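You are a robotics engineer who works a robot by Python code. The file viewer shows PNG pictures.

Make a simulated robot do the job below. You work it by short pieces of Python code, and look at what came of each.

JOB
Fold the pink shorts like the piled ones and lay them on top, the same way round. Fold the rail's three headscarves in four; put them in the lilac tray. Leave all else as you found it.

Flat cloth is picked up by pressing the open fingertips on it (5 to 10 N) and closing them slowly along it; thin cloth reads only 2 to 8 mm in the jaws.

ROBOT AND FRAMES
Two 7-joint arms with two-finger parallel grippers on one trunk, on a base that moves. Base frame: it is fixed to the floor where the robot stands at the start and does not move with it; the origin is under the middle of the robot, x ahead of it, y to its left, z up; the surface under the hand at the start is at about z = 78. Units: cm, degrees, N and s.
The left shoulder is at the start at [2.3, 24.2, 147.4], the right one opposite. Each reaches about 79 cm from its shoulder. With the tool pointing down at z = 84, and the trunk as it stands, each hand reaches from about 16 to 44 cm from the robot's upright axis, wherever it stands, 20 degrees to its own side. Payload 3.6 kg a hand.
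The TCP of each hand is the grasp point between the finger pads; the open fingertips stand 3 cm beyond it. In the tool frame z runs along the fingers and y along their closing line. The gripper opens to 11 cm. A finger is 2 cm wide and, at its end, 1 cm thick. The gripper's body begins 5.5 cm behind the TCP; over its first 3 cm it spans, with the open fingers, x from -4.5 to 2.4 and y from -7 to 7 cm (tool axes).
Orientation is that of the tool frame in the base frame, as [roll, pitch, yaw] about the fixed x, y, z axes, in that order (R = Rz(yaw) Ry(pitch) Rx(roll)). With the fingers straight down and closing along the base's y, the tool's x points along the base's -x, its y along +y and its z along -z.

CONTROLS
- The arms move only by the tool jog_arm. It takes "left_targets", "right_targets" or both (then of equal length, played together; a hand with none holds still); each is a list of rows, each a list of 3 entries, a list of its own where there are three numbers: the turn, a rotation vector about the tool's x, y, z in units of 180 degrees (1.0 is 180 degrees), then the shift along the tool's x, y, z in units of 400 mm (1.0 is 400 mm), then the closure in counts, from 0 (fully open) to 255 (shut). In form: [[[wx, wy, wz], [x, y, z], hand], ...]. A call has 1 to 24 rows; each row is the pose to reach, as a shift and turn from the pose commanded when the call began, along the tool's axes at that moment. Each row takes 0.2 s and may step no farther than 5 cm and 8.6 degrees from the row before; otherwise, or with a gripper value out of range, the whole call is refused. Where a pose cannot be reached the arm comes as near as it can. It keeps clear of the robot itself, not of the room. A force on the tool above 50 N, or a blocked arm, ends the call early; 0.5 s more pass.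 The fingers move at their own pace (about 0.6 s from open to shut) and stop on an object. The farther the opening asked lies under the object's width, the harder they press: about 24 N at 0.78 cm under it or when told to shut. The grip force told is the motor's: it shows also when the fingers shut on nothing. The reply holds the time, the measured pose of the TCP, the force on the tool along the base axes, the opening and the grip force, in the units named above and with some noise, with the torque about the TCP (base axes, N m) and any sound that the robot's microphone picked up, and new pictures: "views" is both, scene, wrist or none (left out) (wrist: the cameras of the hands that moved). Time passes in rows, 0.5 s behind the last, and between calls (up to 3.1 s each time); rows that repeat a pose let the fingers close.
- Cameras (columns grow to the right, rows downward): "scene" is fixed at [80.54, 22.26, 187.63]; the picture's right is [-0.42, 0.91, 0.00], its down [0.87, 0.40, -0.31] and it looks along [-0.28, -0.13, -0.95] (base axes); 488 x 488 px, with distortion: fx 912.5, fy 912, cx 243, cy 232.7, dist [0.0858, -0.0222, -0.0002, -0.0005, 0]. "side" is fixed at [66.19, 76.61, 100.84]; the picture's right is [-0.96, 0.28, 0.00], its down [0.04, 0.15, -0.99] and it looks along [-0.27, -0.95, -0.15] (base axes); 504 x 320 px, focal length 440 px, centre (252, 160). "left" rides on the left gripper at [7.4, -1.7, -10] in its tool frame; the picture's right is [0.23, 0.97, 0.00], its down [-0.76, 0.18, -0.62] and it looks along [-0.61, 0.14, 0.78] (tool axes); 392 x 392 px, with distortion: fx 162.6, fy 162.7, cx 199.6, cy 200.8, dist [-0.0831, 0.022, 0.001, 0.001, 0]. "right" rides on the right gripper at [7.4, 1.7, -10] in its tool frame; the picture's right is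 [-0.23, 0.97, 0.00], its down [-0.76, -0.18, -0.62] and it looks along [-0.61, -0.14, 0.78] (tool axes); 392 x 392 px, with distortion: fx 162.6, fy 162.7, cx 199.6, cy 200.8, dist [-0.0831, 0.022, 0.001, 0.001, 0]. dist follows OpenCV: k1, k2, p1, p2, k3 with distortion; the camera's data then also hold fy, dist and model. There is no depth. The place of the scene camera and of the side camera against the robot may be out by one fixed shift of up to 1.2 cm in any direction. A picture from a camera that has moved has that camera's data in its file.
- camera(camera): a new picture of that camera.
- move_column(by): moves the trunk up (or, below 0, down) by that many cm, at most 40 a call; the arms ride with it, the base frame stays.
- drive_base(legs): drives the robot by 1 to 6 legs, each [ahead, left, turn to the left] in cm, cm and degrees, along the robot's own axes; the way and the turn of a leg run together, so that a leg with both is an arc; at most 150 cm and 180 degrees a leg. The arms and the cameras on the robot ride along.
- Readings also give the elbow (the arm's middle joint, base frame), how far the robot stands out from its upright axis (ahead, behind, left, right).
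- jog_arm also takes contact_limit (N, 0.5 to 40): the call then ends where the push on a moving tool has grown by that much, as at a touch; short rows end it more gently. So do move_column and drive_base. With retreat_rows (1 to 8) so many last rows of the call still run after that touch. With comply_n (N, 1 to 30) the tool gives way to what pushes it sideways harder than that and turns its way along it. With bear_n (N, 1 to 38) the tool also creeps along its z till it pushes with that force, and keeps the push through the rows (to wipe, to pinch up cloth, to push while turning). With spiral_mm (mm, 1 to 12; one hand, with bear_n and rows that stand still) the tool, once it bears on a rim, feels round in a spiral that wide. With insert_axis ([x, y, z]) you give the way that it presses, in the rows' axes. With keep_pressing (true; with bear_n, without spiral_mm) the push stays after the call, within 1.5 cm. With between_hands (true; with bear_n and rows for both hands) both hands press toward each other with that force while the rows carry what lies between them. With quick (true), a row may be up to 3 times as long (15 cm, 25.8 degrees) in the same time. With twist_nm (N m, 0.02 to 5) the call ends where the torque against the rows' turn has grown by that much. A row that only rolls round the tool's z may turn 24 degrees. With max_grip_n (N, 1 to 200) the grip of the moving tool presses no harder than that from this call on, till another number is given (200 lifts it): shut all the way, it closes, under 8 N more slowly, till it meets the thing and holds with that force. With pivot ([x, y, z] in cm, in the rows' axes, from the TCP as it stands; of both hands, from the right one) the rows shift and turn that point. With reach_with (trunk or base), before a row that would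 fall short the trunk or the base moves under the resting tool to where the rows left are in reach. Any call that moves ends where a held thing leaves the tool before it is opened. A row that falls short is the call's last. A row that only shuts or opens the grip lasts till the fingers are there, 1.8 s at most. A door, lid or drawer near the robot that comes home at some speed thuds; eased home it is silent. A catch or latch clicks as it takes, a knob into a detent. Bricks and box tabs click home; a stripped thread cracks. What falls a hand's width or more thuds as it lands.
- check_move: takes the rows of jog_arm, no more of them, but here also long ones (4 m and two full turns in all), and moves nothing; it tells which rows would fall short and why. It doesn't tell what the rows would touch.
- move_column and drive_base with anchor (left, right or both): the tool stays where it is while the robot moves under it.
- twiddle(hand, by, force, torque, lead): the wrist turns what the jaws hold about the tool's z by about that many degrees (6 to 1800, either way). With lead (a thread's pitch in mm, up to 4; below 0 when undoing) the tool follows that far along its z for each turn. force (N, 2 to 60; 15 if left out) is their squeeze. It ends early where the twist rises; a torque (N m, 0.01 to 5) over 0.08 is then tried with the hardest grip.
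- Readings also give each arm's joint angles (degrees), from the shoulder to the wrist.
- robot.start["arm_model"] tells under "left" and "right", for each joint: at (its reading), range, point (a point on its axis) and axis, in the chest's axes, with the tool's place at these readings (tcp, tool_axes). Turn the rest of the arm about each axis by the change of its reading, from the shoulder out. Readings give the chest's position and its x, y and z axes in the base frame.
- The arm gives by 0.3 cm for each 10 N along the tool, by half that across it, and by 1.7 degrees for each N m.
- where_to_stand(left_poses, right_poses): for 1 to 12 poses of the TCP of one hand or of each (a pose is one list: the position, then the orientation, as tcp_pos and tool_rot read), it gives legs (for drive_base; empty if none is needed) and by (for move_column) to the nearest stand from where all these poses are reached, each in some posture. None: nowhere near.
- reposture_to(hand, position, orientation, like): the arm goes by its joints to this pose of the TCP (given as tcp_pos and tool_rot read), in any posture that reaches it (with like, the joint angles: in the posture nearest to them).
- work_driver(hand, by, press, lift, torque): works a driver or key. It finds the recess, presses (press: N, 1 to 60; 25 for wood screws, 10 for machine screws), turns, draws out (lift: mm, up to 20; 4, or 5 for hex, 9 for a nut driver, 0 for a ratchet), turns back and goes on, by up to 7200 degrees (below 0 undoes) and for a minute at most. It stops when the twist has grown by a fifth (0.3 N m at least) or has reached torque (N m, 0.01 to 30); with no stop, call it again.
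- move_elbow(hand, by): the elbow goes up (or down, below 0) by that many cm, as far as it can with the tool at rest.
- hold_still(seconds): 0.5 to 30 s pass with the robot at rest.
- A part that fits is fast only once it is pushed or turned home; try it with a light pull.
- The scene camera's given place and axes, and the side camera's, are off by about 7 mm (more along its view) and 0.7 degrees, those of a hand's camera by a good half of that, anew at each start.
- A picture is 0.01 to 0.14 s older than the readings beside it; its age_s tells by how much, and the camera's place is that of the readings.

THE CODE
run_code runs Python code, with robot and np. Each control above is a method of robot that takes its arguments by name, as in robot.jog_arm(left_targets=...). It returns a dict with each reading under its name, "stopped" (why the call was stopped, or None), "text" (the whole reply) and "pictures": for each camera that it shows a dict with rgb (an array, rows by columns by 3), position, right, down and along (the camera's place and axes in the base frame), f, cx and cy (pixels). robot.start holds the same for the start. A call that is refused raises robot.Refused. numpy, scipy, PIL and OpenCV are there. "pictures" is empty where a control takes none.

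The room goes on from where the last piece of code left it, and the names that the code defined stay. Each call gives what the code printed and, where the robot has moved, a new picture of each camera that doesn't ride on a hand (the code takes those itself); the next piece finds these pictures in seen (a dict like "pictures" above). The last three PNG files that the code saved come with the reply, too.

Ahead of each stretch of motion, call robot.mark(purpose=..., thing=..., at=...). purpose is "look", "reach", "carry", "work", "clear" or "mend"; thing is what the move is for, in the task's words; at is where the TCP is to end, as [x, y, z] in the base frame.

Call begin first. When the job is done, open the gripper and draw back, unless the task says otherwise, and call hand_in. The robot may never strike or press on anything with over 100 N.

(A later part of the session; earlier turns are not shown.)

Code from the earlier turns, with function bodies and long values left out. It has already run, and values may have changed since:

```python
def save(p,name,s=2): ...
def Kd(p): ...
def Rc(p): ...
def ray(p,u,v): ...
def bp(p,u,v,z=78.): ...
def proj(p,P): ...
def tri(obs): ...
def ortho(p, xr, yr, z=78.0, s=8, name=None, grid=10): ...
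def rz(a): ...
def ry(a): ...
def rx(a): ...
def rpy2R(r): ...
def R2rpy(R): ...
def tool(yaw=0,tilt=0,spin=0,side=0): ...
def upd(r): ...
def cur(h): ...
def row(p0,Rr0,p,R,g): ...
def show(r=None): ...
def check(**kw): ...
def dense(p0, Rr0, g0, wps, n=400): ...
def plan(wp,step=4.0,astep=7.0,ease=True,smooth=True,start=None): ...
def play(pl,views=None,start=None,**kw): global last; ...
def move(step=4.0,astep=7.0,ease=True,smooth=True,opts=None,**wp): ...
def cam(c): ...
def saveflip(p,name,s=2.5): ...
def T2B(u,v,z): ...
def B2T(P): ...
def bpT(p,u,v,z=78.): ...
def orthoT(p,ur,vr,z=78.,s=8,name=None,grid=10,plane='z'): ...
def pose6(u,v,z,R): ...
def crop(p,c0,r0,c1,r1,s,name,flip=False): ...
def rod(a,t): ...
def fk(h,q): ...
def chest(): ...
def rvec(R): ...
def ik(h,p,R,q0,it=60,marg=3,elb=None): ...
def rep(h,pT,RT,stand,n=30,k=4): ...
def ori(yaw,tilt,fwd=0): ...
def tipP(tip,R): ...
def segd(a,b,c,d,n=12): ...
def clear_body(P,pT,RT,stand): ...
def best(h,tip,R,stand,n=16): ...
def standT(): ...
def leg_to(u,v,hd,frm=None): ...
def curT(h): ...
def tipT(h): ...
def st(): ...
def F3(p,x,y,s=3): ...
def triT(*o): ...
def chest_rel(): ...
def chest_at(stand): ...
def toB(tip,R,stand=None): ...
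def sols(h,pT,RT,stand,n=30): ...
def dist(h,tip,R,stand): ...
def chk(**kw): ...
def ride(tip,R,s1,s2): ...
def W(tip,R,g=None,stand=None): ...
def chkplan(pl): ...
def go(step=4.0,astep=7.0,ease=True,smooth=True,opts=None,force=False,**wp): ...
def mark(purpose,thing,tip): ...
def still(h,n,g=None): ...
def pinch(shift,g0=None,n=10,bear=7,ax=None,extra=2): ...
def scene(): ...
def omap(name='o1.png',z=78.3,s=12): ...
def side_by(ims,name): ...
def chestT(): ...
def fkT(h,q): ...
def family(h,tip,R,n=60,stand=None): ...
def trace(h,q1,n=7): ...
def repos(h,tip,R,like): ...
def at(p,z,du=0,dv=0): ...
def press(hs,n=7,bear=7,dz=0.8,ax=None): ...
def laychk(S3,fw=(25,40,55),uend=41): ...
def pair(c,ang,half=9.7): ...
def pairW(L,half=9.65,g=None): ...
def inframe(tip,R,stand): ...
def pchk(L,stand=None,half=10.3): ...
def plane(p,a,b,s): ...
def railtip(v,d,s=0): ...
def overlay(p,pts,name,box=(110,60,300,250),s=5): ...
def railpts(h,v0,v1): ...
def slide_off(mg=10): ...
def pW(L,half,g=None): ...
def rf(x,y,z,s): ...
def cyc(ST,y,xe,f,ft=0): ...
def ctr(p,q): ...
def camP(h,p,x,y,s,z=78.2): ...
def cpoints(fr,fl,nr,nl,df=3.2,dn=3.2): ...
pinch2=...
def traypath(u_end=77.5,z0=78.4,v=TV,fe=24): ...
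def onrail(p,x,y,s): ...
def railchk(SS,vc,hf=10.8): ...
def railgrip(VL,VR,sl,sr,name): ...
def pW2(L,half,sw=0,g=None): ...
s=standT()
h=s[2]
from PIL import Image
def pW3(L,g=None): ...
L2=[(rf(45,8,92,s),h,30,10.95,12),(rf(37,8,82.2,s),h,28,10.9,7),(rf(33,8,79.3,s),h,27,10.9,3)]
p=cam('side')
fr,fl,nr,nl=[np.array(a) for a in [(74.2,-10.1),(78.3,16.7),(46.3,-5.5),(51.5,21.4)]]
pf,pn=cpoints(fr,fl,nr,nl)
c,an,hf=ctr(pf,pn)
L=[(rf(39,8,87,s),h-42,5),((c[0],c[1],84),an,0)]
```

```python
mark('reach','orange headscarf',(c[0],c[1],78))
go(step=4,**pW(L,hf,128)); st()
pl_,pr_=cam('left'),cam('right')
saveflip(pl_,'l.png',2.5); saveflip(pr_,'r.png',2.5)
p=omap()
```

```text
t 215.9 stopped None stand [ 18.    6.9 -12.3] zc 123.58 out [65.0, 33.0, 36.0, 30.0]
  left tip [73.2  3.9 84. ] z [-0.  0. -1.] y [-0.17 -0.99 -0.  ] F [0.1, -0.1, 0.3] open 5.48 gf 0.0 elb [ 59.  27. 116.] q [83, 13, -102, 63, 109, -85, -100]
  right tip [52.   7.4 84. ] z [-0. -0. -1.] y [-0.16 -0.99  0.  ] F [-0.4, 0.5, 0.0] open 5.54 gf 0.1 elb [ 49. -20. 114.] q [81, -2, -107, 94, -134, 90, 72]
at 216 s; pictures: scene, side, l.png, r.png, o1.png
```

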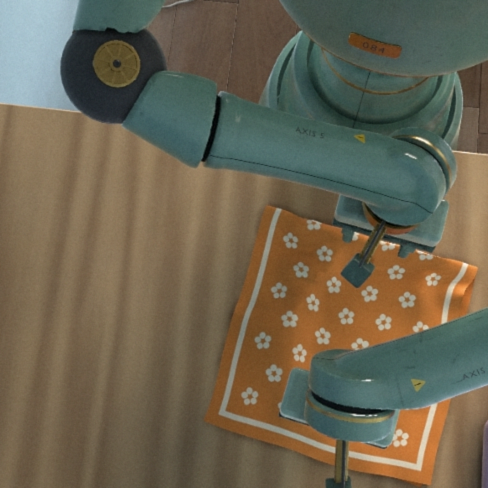

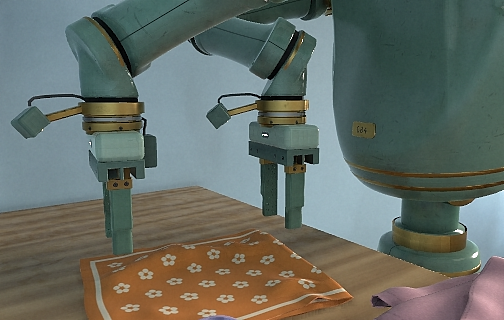

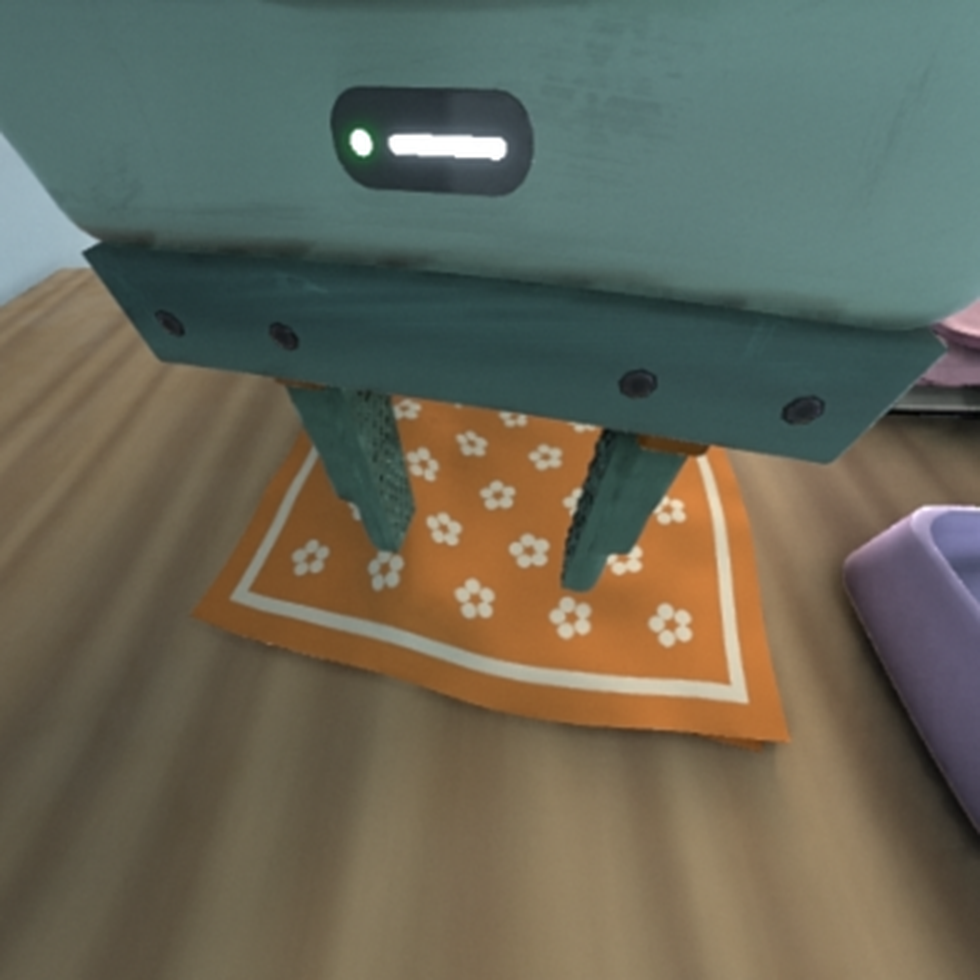

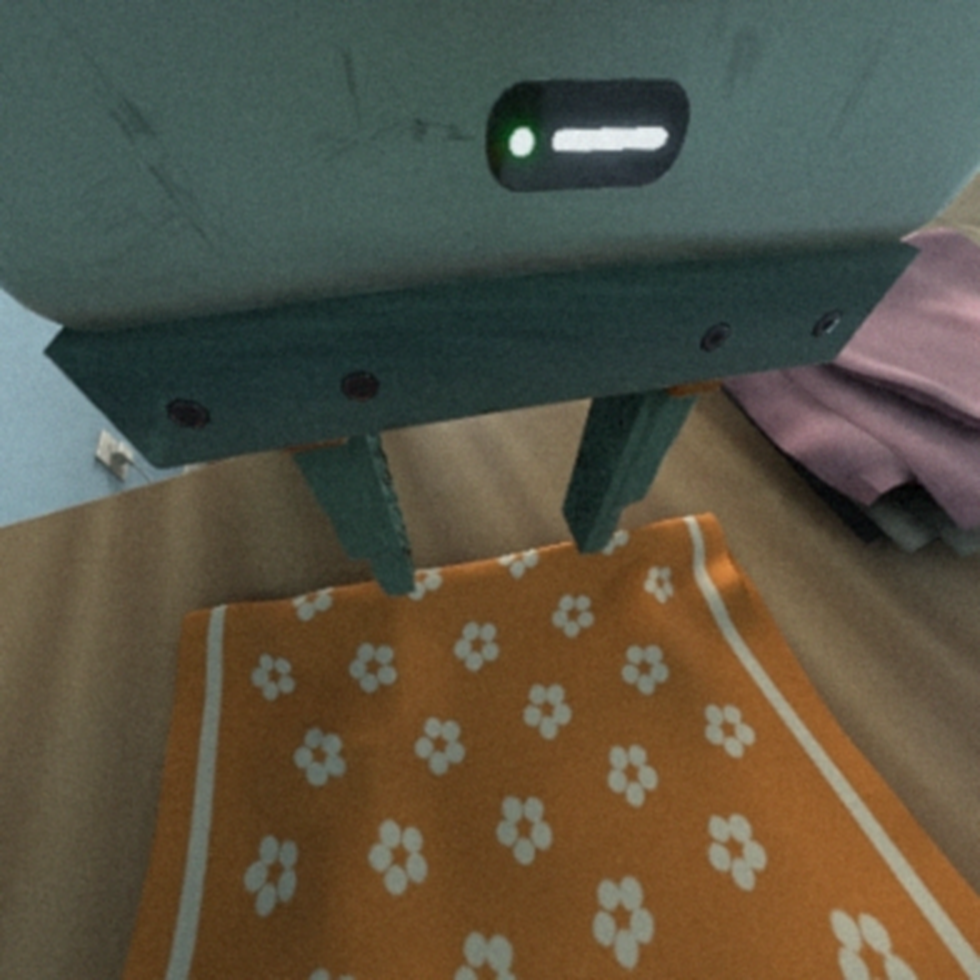

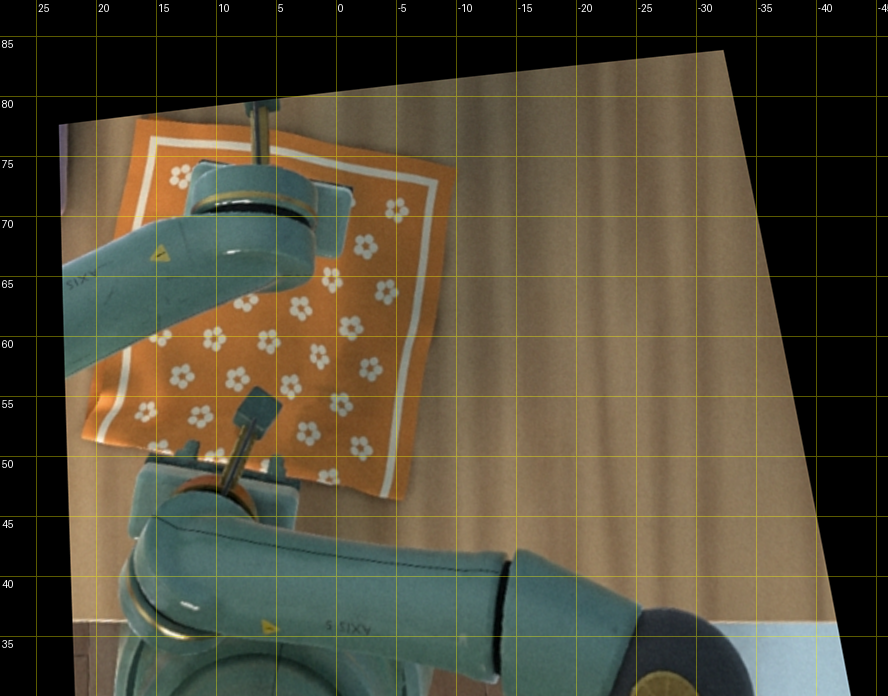

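```python
fr2=camP('left',pl_,193,613,2.5); fl2=camP('left',pl_,789,741,2.5); fl2b=camP('left',pl_,762,750,2.5)
nr2=camP('right',pr_,184,613,2.5); nl2=camP('right',pr_,713,513,2.5)
print(fr2,fl2,fl2b,nr2,nl2)
print(camP('left',pl_,480,706,2.5), camP('left',pl_,474,599,2.5))
pf2,pn2=cpoints(fr2,fl2,nr2,nl2); print(pf2,pn2,ctr(pf2,pn2))
```

```text
[ 74.82125262 -10.05449462  78.20005236] [78.54556222 16.69475349 78.20005236] [78.89064561 15.44667905 78.20005236] [47.01034541 -6.77200788 78.20174533] [52.23406814 20.85158041 78.20174533]
[77.70050484  3.99532715 78.20005236] [73.04698563  3.42104414 78.20005236]
[73.51321524  3.75588345] [52.79239895  6.60403224] (array([63.1528071 ,  5.17995785]), np.float64(-97.82646185951037), np.float64(10.45782218455912))
at 216 s; pictures: none, as the robot has not moved
```

```python
c,an,hf=ctr((73.6,3.55),(52.6,6.7)); print(c,an,hf)
go(step=2.0,opts=dict(contact_limit=8),**pW([((c[0],c[1],79.2),an,0)],hf,128)); st()
mark('work','orange headscarf',(c[0],c[1],78))
press(['left','right'],n=6,bear=7,dz=0.8); st()
pinch2(); st()
pl_,pr_=cam('left'),cam('right')
saveflip(pl_,'l.png',2); saveflip(pr_,'r.png',2)
p=cam('side'); Image.fromarray(p['rgb']).resize((1008,640),Image.LANCZOS).save('side.png')
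```

```text
[63.1    5.125] -98.53076560994813 10.617467918482257
t 218.3 stopped None stand [ 18.    6.9 -12.3] zc 123.58 out [65.0, 33.0, 33.0, 30.0]
  left tip [73.6  3.5 79.2] z [ 0.   -0.01 -1.  ] y [-0.15 -0.99  0.01] F [0.0, 0.1, 0.2] open 5.48 gf 0.0 elb [ 58.  25. 112.] q [77, 8, -101, 54, 105, -80, -106]
  right tip [52.7  6.7 79.3] z [ 0.  0. -1.] y [-0.15 -0.99 -0.  ] F [-0.2, 0.0, 0.9] open 5.54 gf 0.2 elb [ 48. -20. 112.] q [76, -2, -110, 88, -136, 84, 69]
t 219.8 stopped None stand [ 18.    6.9 -12.3] zc 123.59 out [65.0, 33.0, 32.0, 30.0]
  left tip [73.7  3.5 77.9] z [ 0.01 -0.01 -1.  ] y [-0.15 -0.99  0.01] F [-1.7, 1.0, 7.5] open 5.48 gf 0.1 elb [ 57.  25. 112.] q [75, 7, -101, 50, 104, -78, -108]
  right tip [52.7  6.7 78. ] z [ 0.  0. -1.] y [-0.15 -0.99 -0.  ] F [1.5, 0.0, 7.1] open 5.44 gf 0.0 elb [ 47. -20. 111.] q [74, -2, -111, 86, -136, 83, 69]
t 222.9 stopped None stand [ 18.    6.9 -12.3] zc 123.59 out [65.0, 33.0, 32.0, 30.0]
  left tip [73.7  3.4 77.9] z [ 0.01 -0.   -1.  ] y [-0.14 -0.99  0.  ] F [-0.3, -0.6, 6.1] open 0.23 gf 13.4 elb [ 57.  25. 112.] q [75, 7, -101, 50, 104, -78, -107]
  right tip [52.7  6.7 78. ] z [ 0.01  0.01 -1.  ] y [-0.15 -0.99 -0.01] F [0.9, -0.9, 8.7] open 0.23 gf 14.8 elb [ 47. -20. 111.] q [74, -2, -111, 87, -137, 83, 70]
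at 223 s; pictures: scene, side, l.png, r.png, side.png
```

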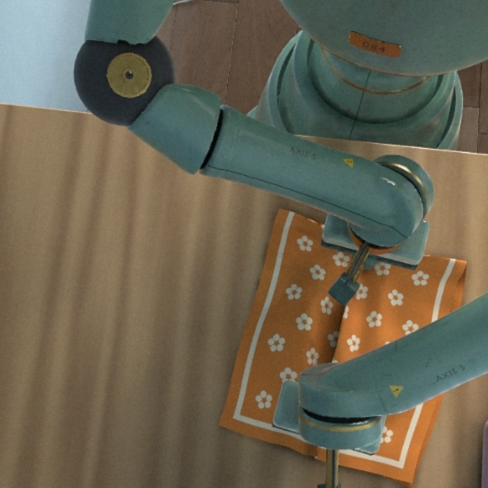

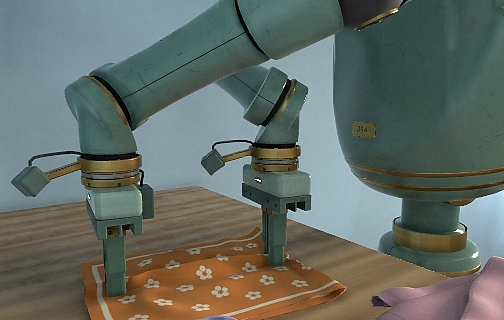

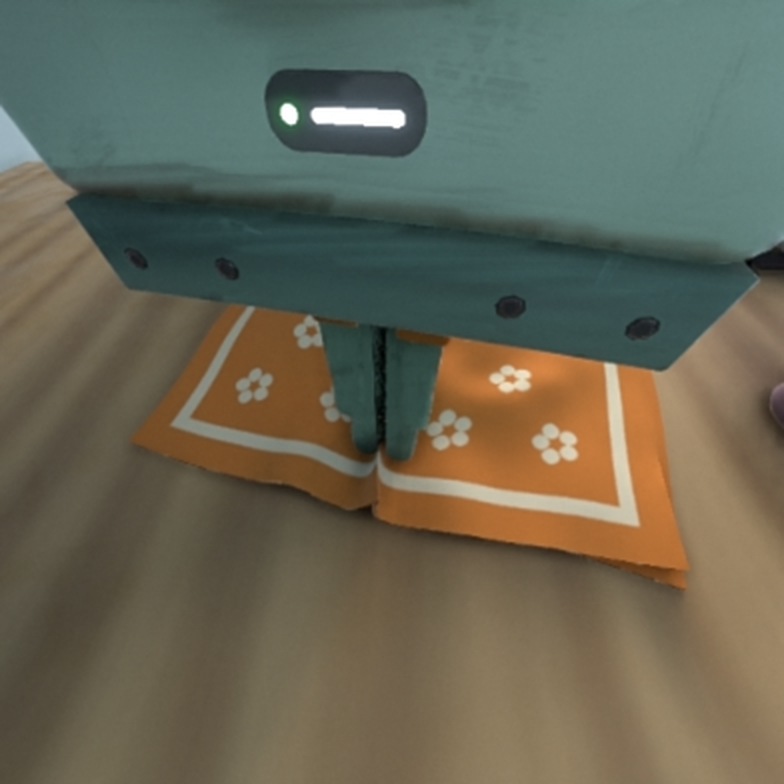

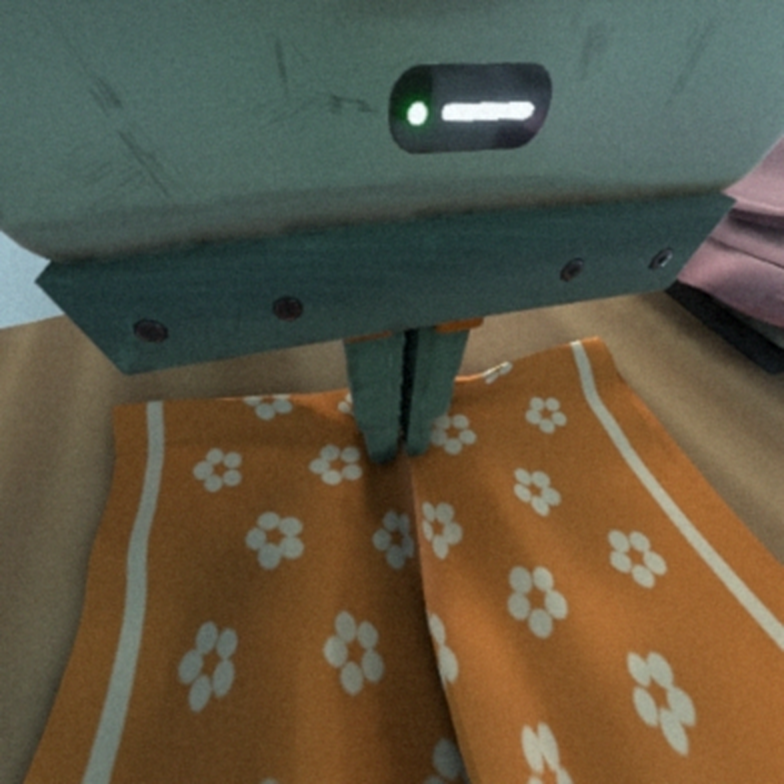

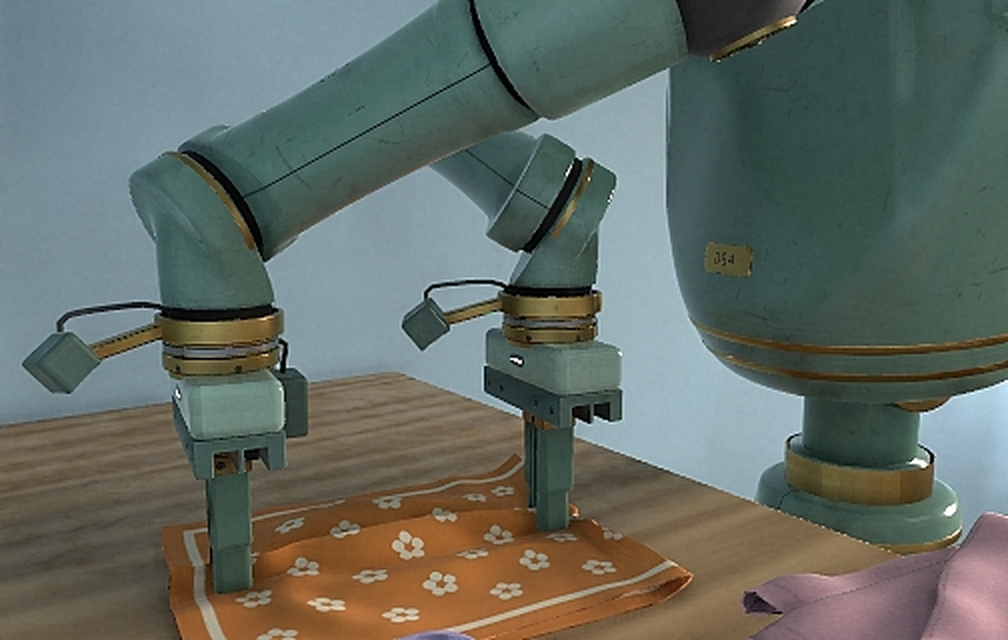

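```python
mark('work','orange headscarf',(c[0],c[1],93))
go(step=2.0,**pW([((c[0],c[1],87),an,0)],hf)); st()
pl_,pr_=cam('left'),cam('right')
saveflip(pl_,'l.png',2); saveflip(pr_,'r.png',2)
p=cam('side'); Image.fromarray(p['rgb']).resize((1008,640),Image.LANCZOS).save('side.png')
```

```text
t 224.6 stopped None stand [ 18.    6.9 -12.3] zc 123.6 out [65.0, 33.0, 36.0, 30.0]
  left tip [73.6  3.6 86.7] z [ 0.  0. -1.] y [-0.15 -0.99 -0.  ] F [0.0, 0.0, 0.1] open 0.23 gf 13.7 elb [ 59.  28. 116.] q [84, 13, -98, 65, 110, -89, -97]
  right tip [52.6  6.7 86.8] z [-0.01 -0.   -1.  ] y [-0.15 -0.99  0.  ] F [0.0, -0.6, -0.2] open 0.23 gf 14.6 elb [ 49. -21. 116.] q [84, 0, -105, 96, -131, 92, 69]
at 225 s; pictures: scene, side, l.png, r.png, side.png
```

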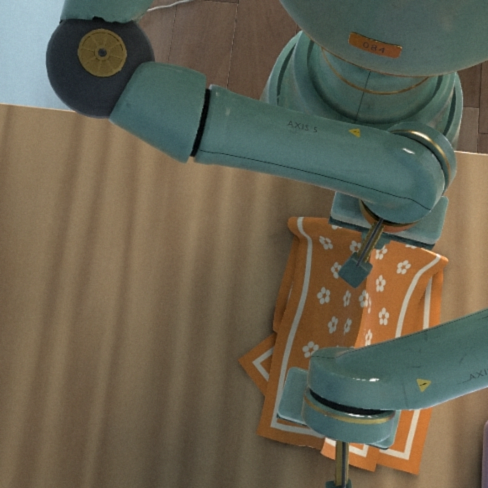

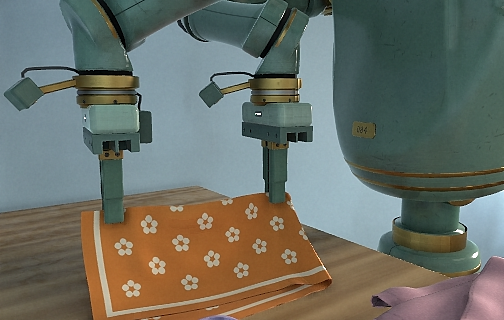

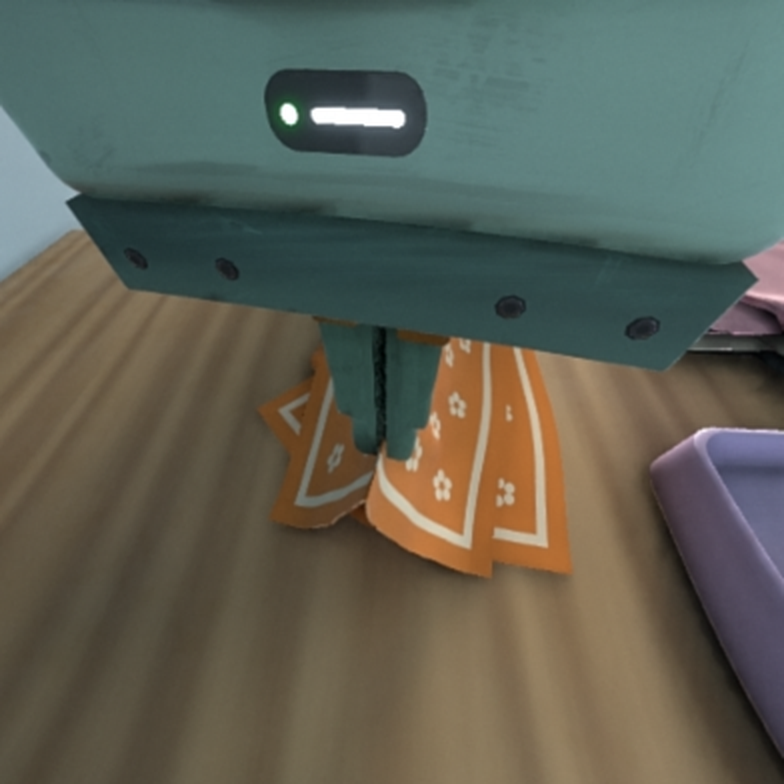

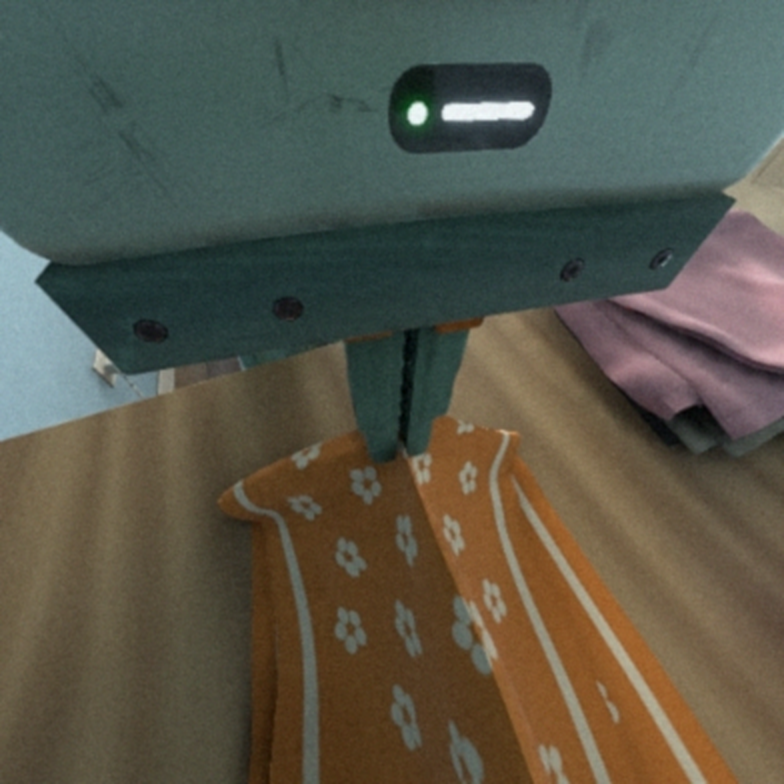

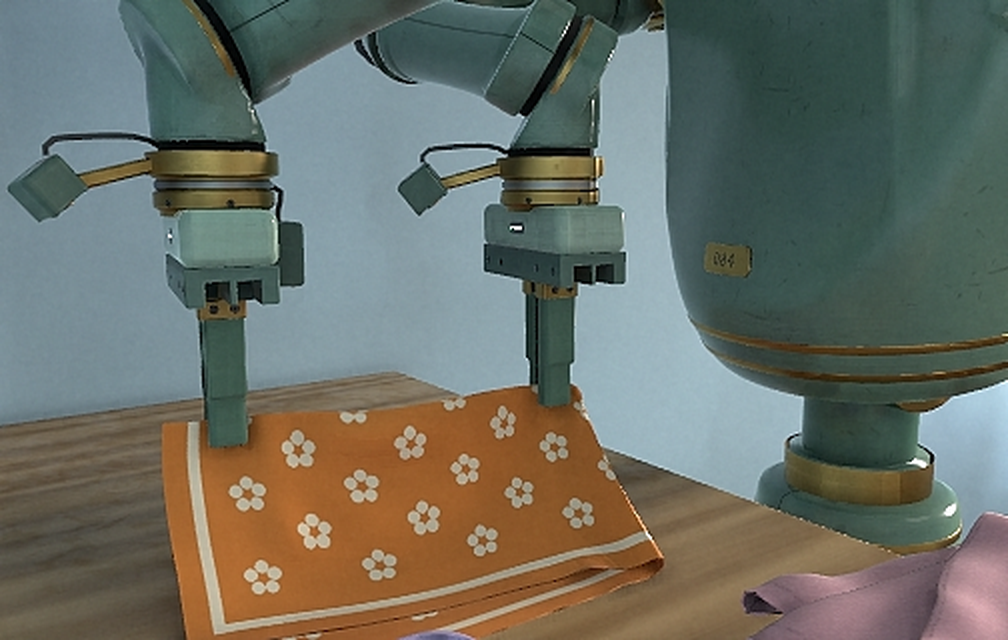

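```python
p=cam('scene'); Image.fromarray(p['rgb']).crop((220,180,488,488)).resize((938,1078),Image.LANCZOS).save('sc.png')
a=np.mean([cam('left')['rgb'].astype(float) for i in range(4)],0).astype(np.uint8)[::-1,::-1]
Image.fromarray(np.ascontiguousarray(a)).crop((110,150,310,310)).resize((1200,960),Image.LANCZOS).save('l.png')
a=np.mean([cam('side')['rgb'].astype(float) for i in range(4)],0).astype(np.uint8)
Image.fromarray(np.ascontiguousarray(a)).crop((70,170,350,320)).resize((1400,750),Image.LANCZOS).save('side.png')
print(camP('left',pl_,570,572,2),camP('left',pl_,259,410,2),camP('left',pl_,492,576,2),camP('left',pl_,272,518,2))
```

```text
[77.56383771 14.9441087  78.19952876] [67.5506539  -6.97413488 78.19952876] [77.97926105 10.18286129 78.19952876] [75.64845609 -3.60535187 78.19952876]
at 225 s; pictures: sc.png, l.png, side.png
```

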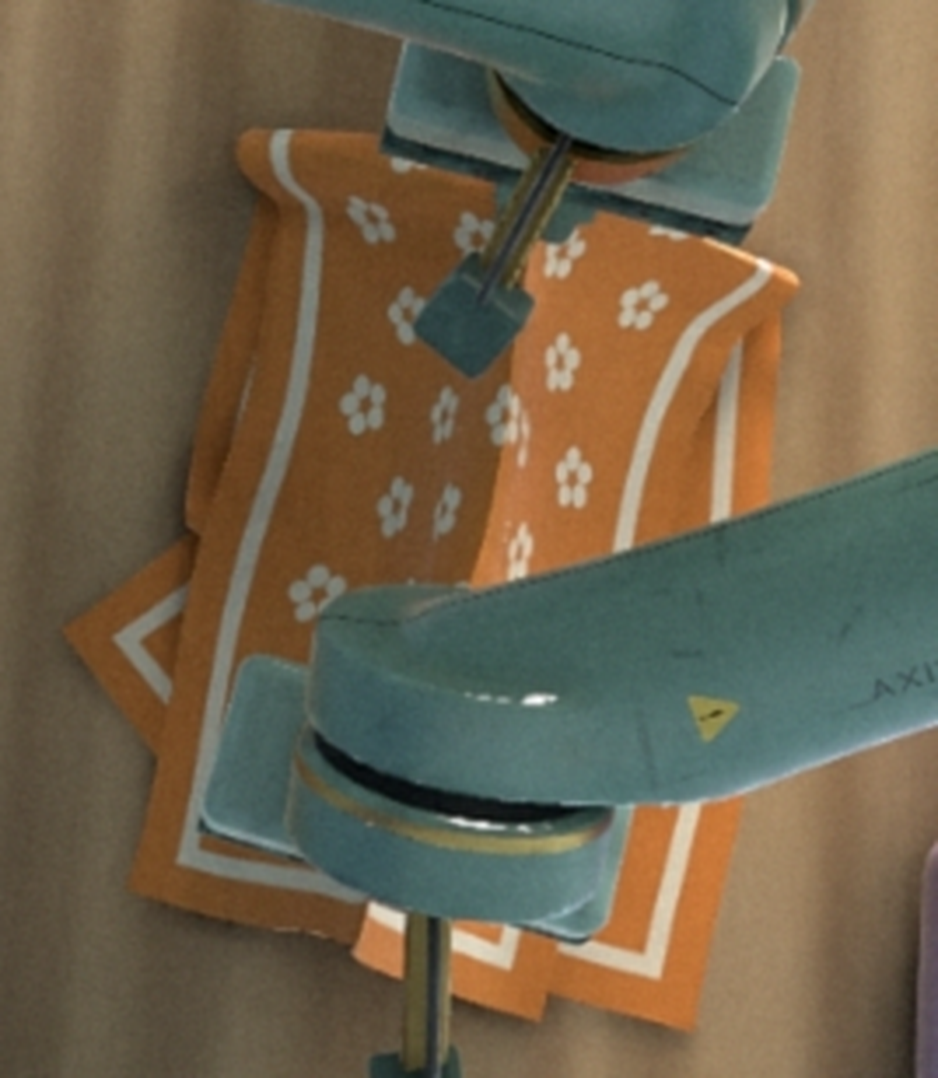

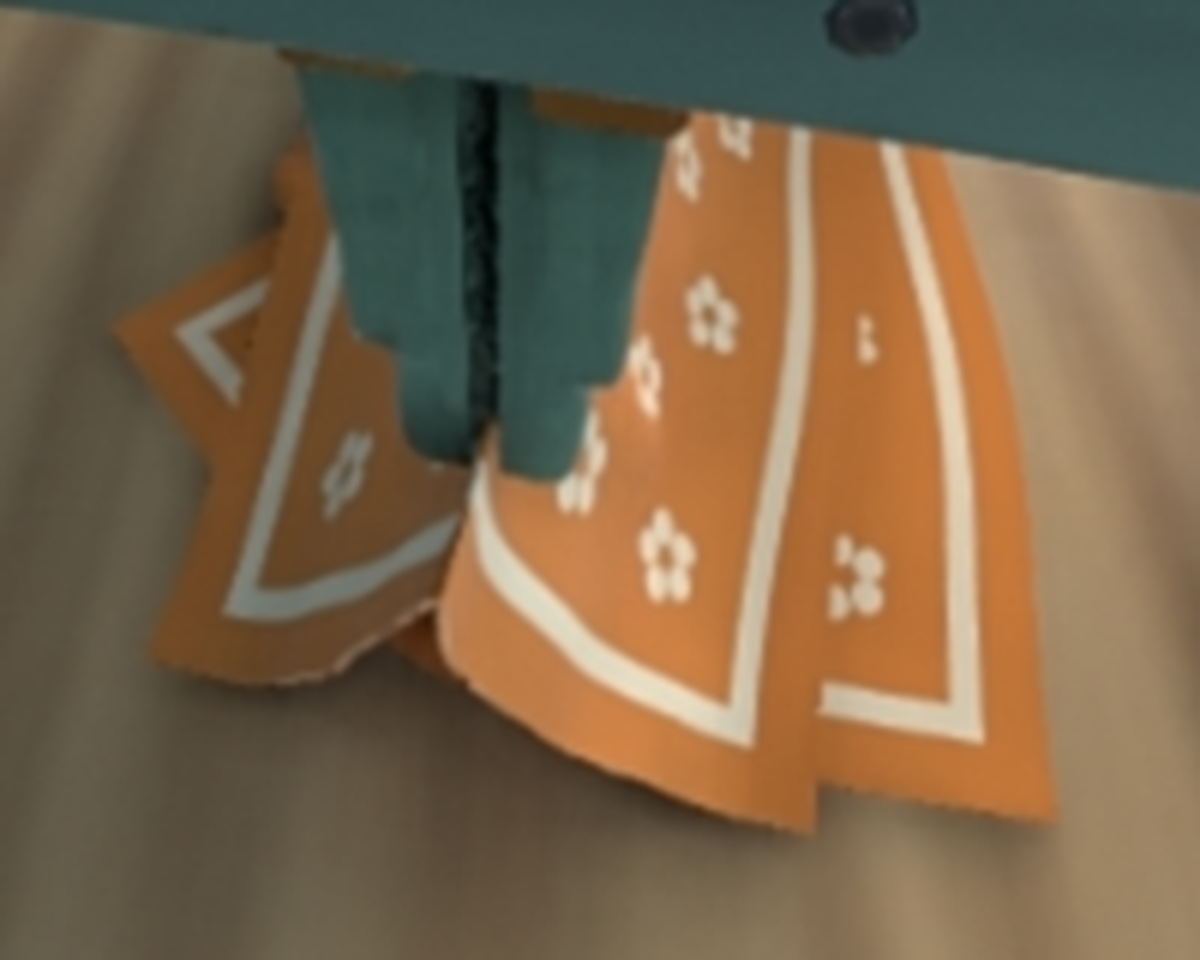

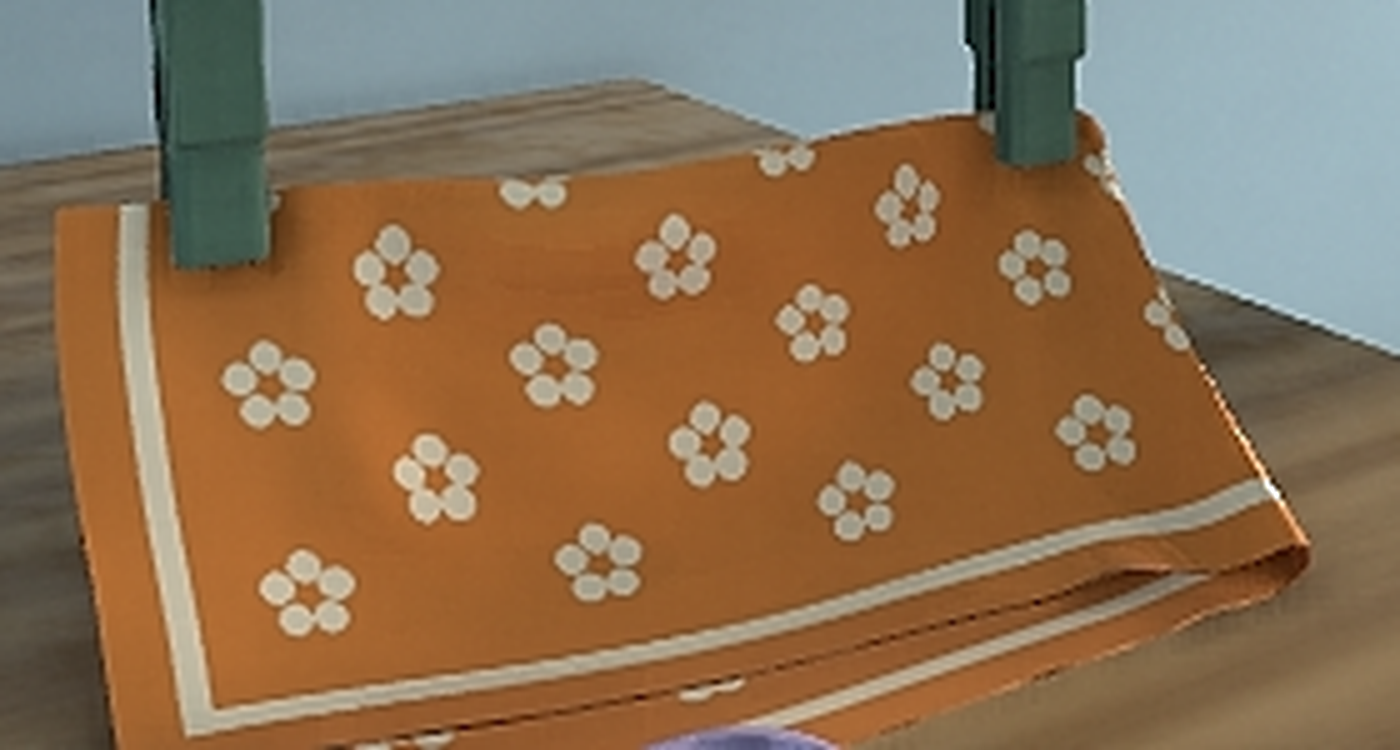

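```python
import copy
pq=dict(pl_); pq['position']=np.array(pl_['position'])-np.array([0,0,8.85])
print('after pinch top FL',camP('left',pq,688,570,2),'lower FL',camP('left',pq,686,588,2),'lower hem pt',camP('left',pq,590,557,2),'top FR',camP('left',pq,131,442,2))
def LZ(x,y,z=78.1): return camP('left',pl_,(x/6+110)*2,(y/6+150)*2,2,z)
for n_,(x,y) in dict(lowFL=(1057,822),lowhemL=(820,783),gap1=(465,680),gap2=(395,635),lowFR=(115,332),hemR=(212,465),sideR=(275,235),sideR2=(280,195),lowLside=(945,150)).items(): print(n_,LZ(x,y).round(1))
pq=dict(pr_); pq['position']=np.array(pr_['position'])-np.array([0,0,8.8])
print('after pinch NR',camP('right',pq,113,405,2,78.6),'NL',camP('right',pq,600,337,2,78.6))
p=cam('scene'); orthoT(p,(42,82),(-15,25),z=78.2,s=24,name='o1.png',grid=5)
a=np.mean([cam('right')['rgb'].astype(float) for i in range(4)],0).astype(np.uint8)[::-1,::-1]
Image.fromarray(np.ascontiguousarray(a)).crop((90,170,330,392)).resize((1080,999),Image.LANCZOS).save('r.png')
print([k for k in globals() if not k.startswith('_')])
```

```text
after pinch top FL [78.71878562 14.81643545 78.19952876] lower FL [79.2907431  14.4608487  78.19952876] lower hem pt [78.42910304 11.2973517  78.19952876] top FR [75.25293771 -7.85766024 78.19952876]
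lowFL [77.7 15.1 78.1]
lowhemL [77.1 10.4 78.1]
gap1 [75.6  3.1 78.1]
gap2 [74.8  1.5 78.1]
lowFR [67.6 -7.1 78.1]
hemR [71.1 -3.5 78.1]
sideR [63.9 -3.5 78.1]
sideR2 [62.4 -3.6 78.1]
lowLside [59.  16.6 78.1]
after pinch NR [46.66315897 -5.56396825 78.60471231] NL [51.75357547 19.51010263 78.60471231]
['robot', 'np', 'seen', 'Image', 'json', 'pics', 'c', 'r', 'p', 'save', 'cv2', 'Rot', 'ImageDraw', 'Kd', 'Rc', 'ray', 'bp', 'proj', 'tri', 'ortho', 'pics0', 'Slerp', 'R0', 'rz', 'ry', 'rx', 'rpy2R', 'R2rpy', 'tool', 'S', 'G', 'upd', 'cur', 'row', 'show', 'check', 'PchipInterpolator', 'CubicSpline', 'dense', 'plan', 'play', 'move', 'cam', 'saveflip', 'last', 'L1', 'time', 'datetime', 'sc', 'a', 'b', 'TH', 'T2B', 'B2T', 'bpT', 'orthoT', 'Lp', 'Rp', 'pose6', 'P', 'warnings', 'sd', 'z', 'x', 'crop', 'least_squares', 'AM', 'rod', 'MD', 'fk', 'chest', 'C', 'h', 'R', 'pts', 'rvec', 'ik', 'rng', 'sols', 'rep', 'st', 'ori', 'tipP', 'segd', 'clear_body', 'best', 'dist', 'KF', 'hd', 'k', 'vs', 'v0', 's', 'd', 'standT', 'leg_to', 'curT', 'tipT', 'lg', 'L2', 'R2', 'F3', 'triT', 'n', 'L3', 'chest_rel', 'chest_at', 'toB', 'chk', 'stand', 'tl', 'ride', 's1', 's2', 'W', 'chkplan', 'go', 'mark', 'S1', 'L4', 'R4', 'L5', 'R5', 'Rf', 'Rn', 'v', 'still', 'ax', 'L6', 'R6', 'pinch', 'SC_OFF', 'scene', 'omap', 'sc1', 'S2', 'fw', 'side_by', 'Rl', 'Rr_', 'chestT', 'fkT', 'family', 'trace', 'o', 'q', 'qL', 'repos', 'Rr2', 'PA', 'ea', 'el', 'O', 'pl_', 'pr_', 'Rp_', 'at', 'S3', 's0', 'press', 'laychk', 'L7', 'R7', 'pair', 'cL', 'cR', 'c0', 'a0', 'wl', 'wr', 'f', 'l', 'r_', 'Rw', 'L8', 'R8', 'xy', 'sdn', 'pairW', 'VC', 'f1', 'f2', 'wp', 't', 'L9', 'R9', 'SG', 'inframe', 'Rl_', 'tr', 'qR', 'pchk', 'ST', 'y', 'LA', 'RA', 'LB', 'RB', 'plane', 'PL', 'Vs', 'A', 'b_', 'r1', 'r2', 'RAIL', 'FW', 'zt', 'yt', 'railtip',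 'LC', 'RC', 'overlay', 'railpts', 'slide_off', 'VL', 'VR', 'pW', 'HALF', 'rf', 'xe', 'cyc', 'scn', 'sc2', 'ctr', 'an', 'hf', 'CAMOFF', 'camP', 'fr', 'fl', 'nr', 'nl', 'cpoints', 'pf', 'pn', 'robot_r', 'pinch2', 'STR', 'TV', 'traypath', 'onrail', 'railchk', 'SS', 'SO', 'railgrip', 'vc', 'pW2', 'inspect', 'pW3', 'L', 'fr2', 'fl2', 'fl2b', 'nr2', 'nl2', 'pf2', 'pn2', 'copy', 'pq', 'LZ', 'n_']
at 225 s; pictures: o1.png, r.png
```

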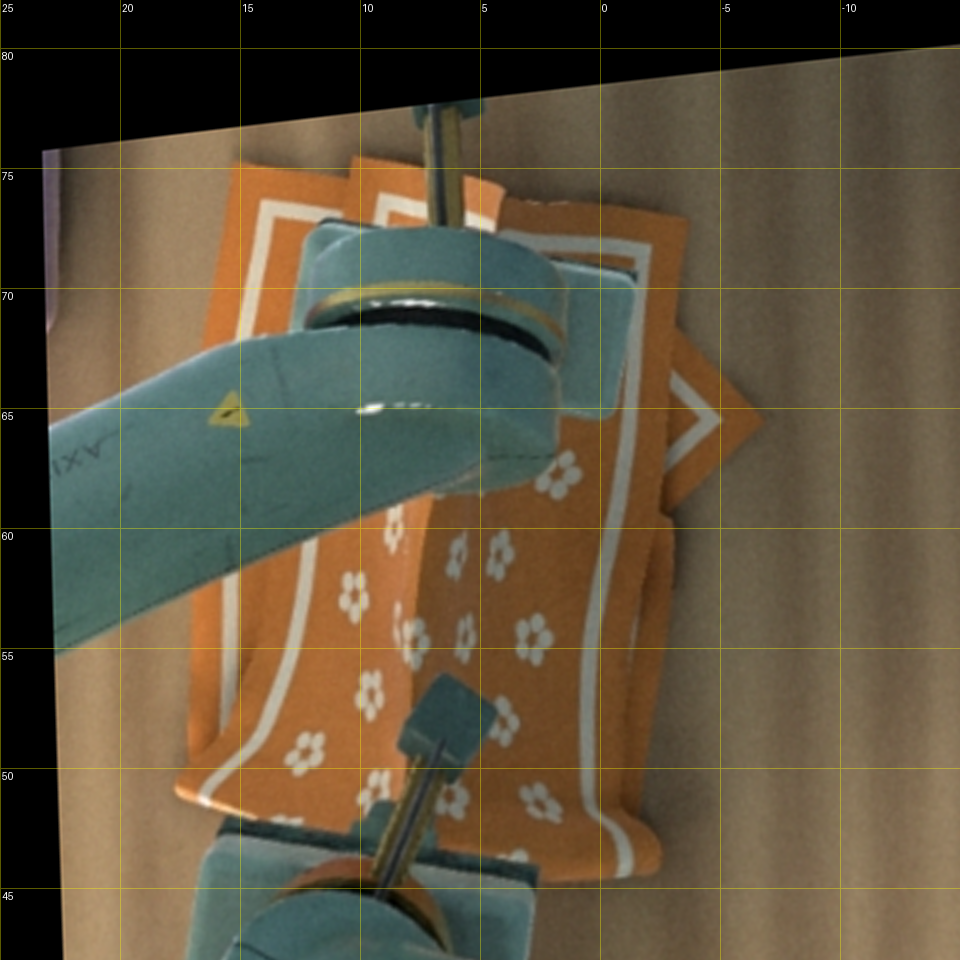

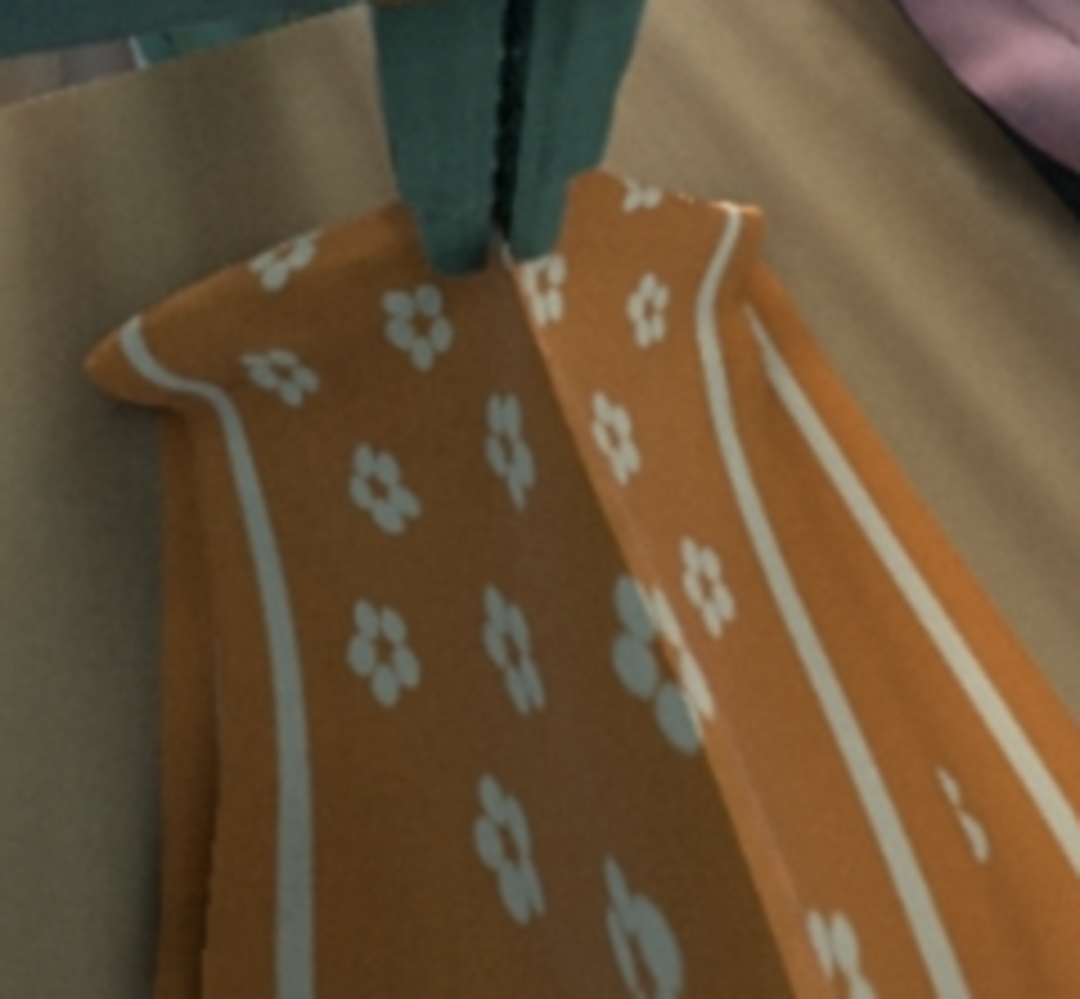

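```python
RD=lambda a,f: rz(a)@ori(-90,0,f)
pathR=[W((52.6,6.7,78.6),RD(an,0)),W((53,5,82.5),RD(an,-3)),W((57,-3.5,83),RD(-105,-15)),W((65,-6,82),RD(-115,-25)),W((67.5,-5.3,78.2),RD(-118,-25)),W((69.5,-7.7,78.2),RD(-103,-25)),W((72,-9.3,78.2),RD(-88,-25)),W((70,-10,83),RD(-90,-20)),W((56,-1,84),RD(an,-5))]
print(chkplan(plan(dict(right=pathR),4,7,True,True)))
```

```text
every row is in reach
at 225 s; pictures: scene, side
```

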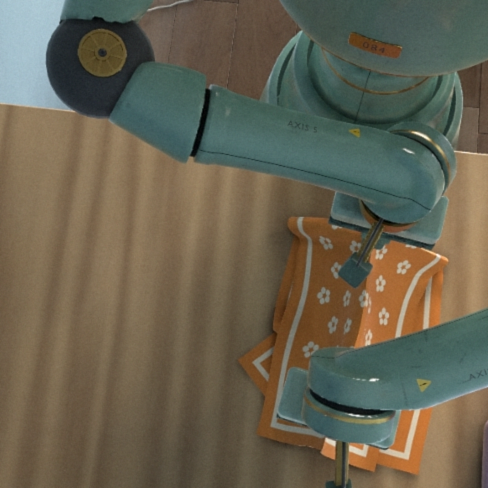

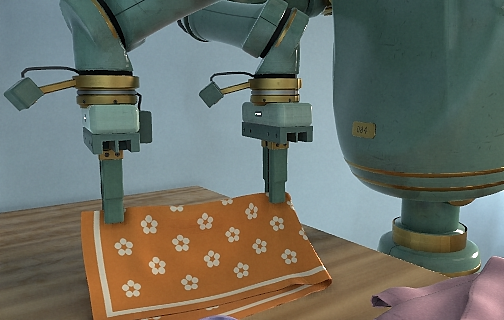

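```python
mark('mend','orange headscarf',(52.1,6.75,78))
go(step=1.8,opts=dict(contact_limit=8),left=[W((71.4,3.9,86.7),RD(an,0))],right=[W((52.1,6.75,78.6),RD(an,0))]); st()
p=cam('side'); Image.fromarray(p['rgb']).resize((1008,640),Image.LANCZOS).save('side.png')
saveflip(cam('right'),'r.png',2)
p=omap()
```

```text
t 228.4 stopped None stand [ 18.    6.9 -12.3] zc 123.55 out [63.0, 33.0, 37.0, 30.0]
  left tip [71.4  3.9 86.7] z [-0.  0. -1.] y [-0.15 -0.99 -0.  ] F [-0.5, -0.2, -0.4] open 0.23 gf 13.6 elb [ 60.  29. 117.] q [85, 16, -101, 73, 110, -88, -92]
  right tip [52.1  6.8 78.5] z [-0. -0. -1.] y [-0.15 -0.99  0.  ] F [0.7, 0.0, 0.9] open 0.23 gf 14.6 elb [ 47. -20. 111.] q [75, -2, -111, 88, -136, 84, 70]
at 229 s; pictures: scene, side, side.png, r.png, o1.png
```

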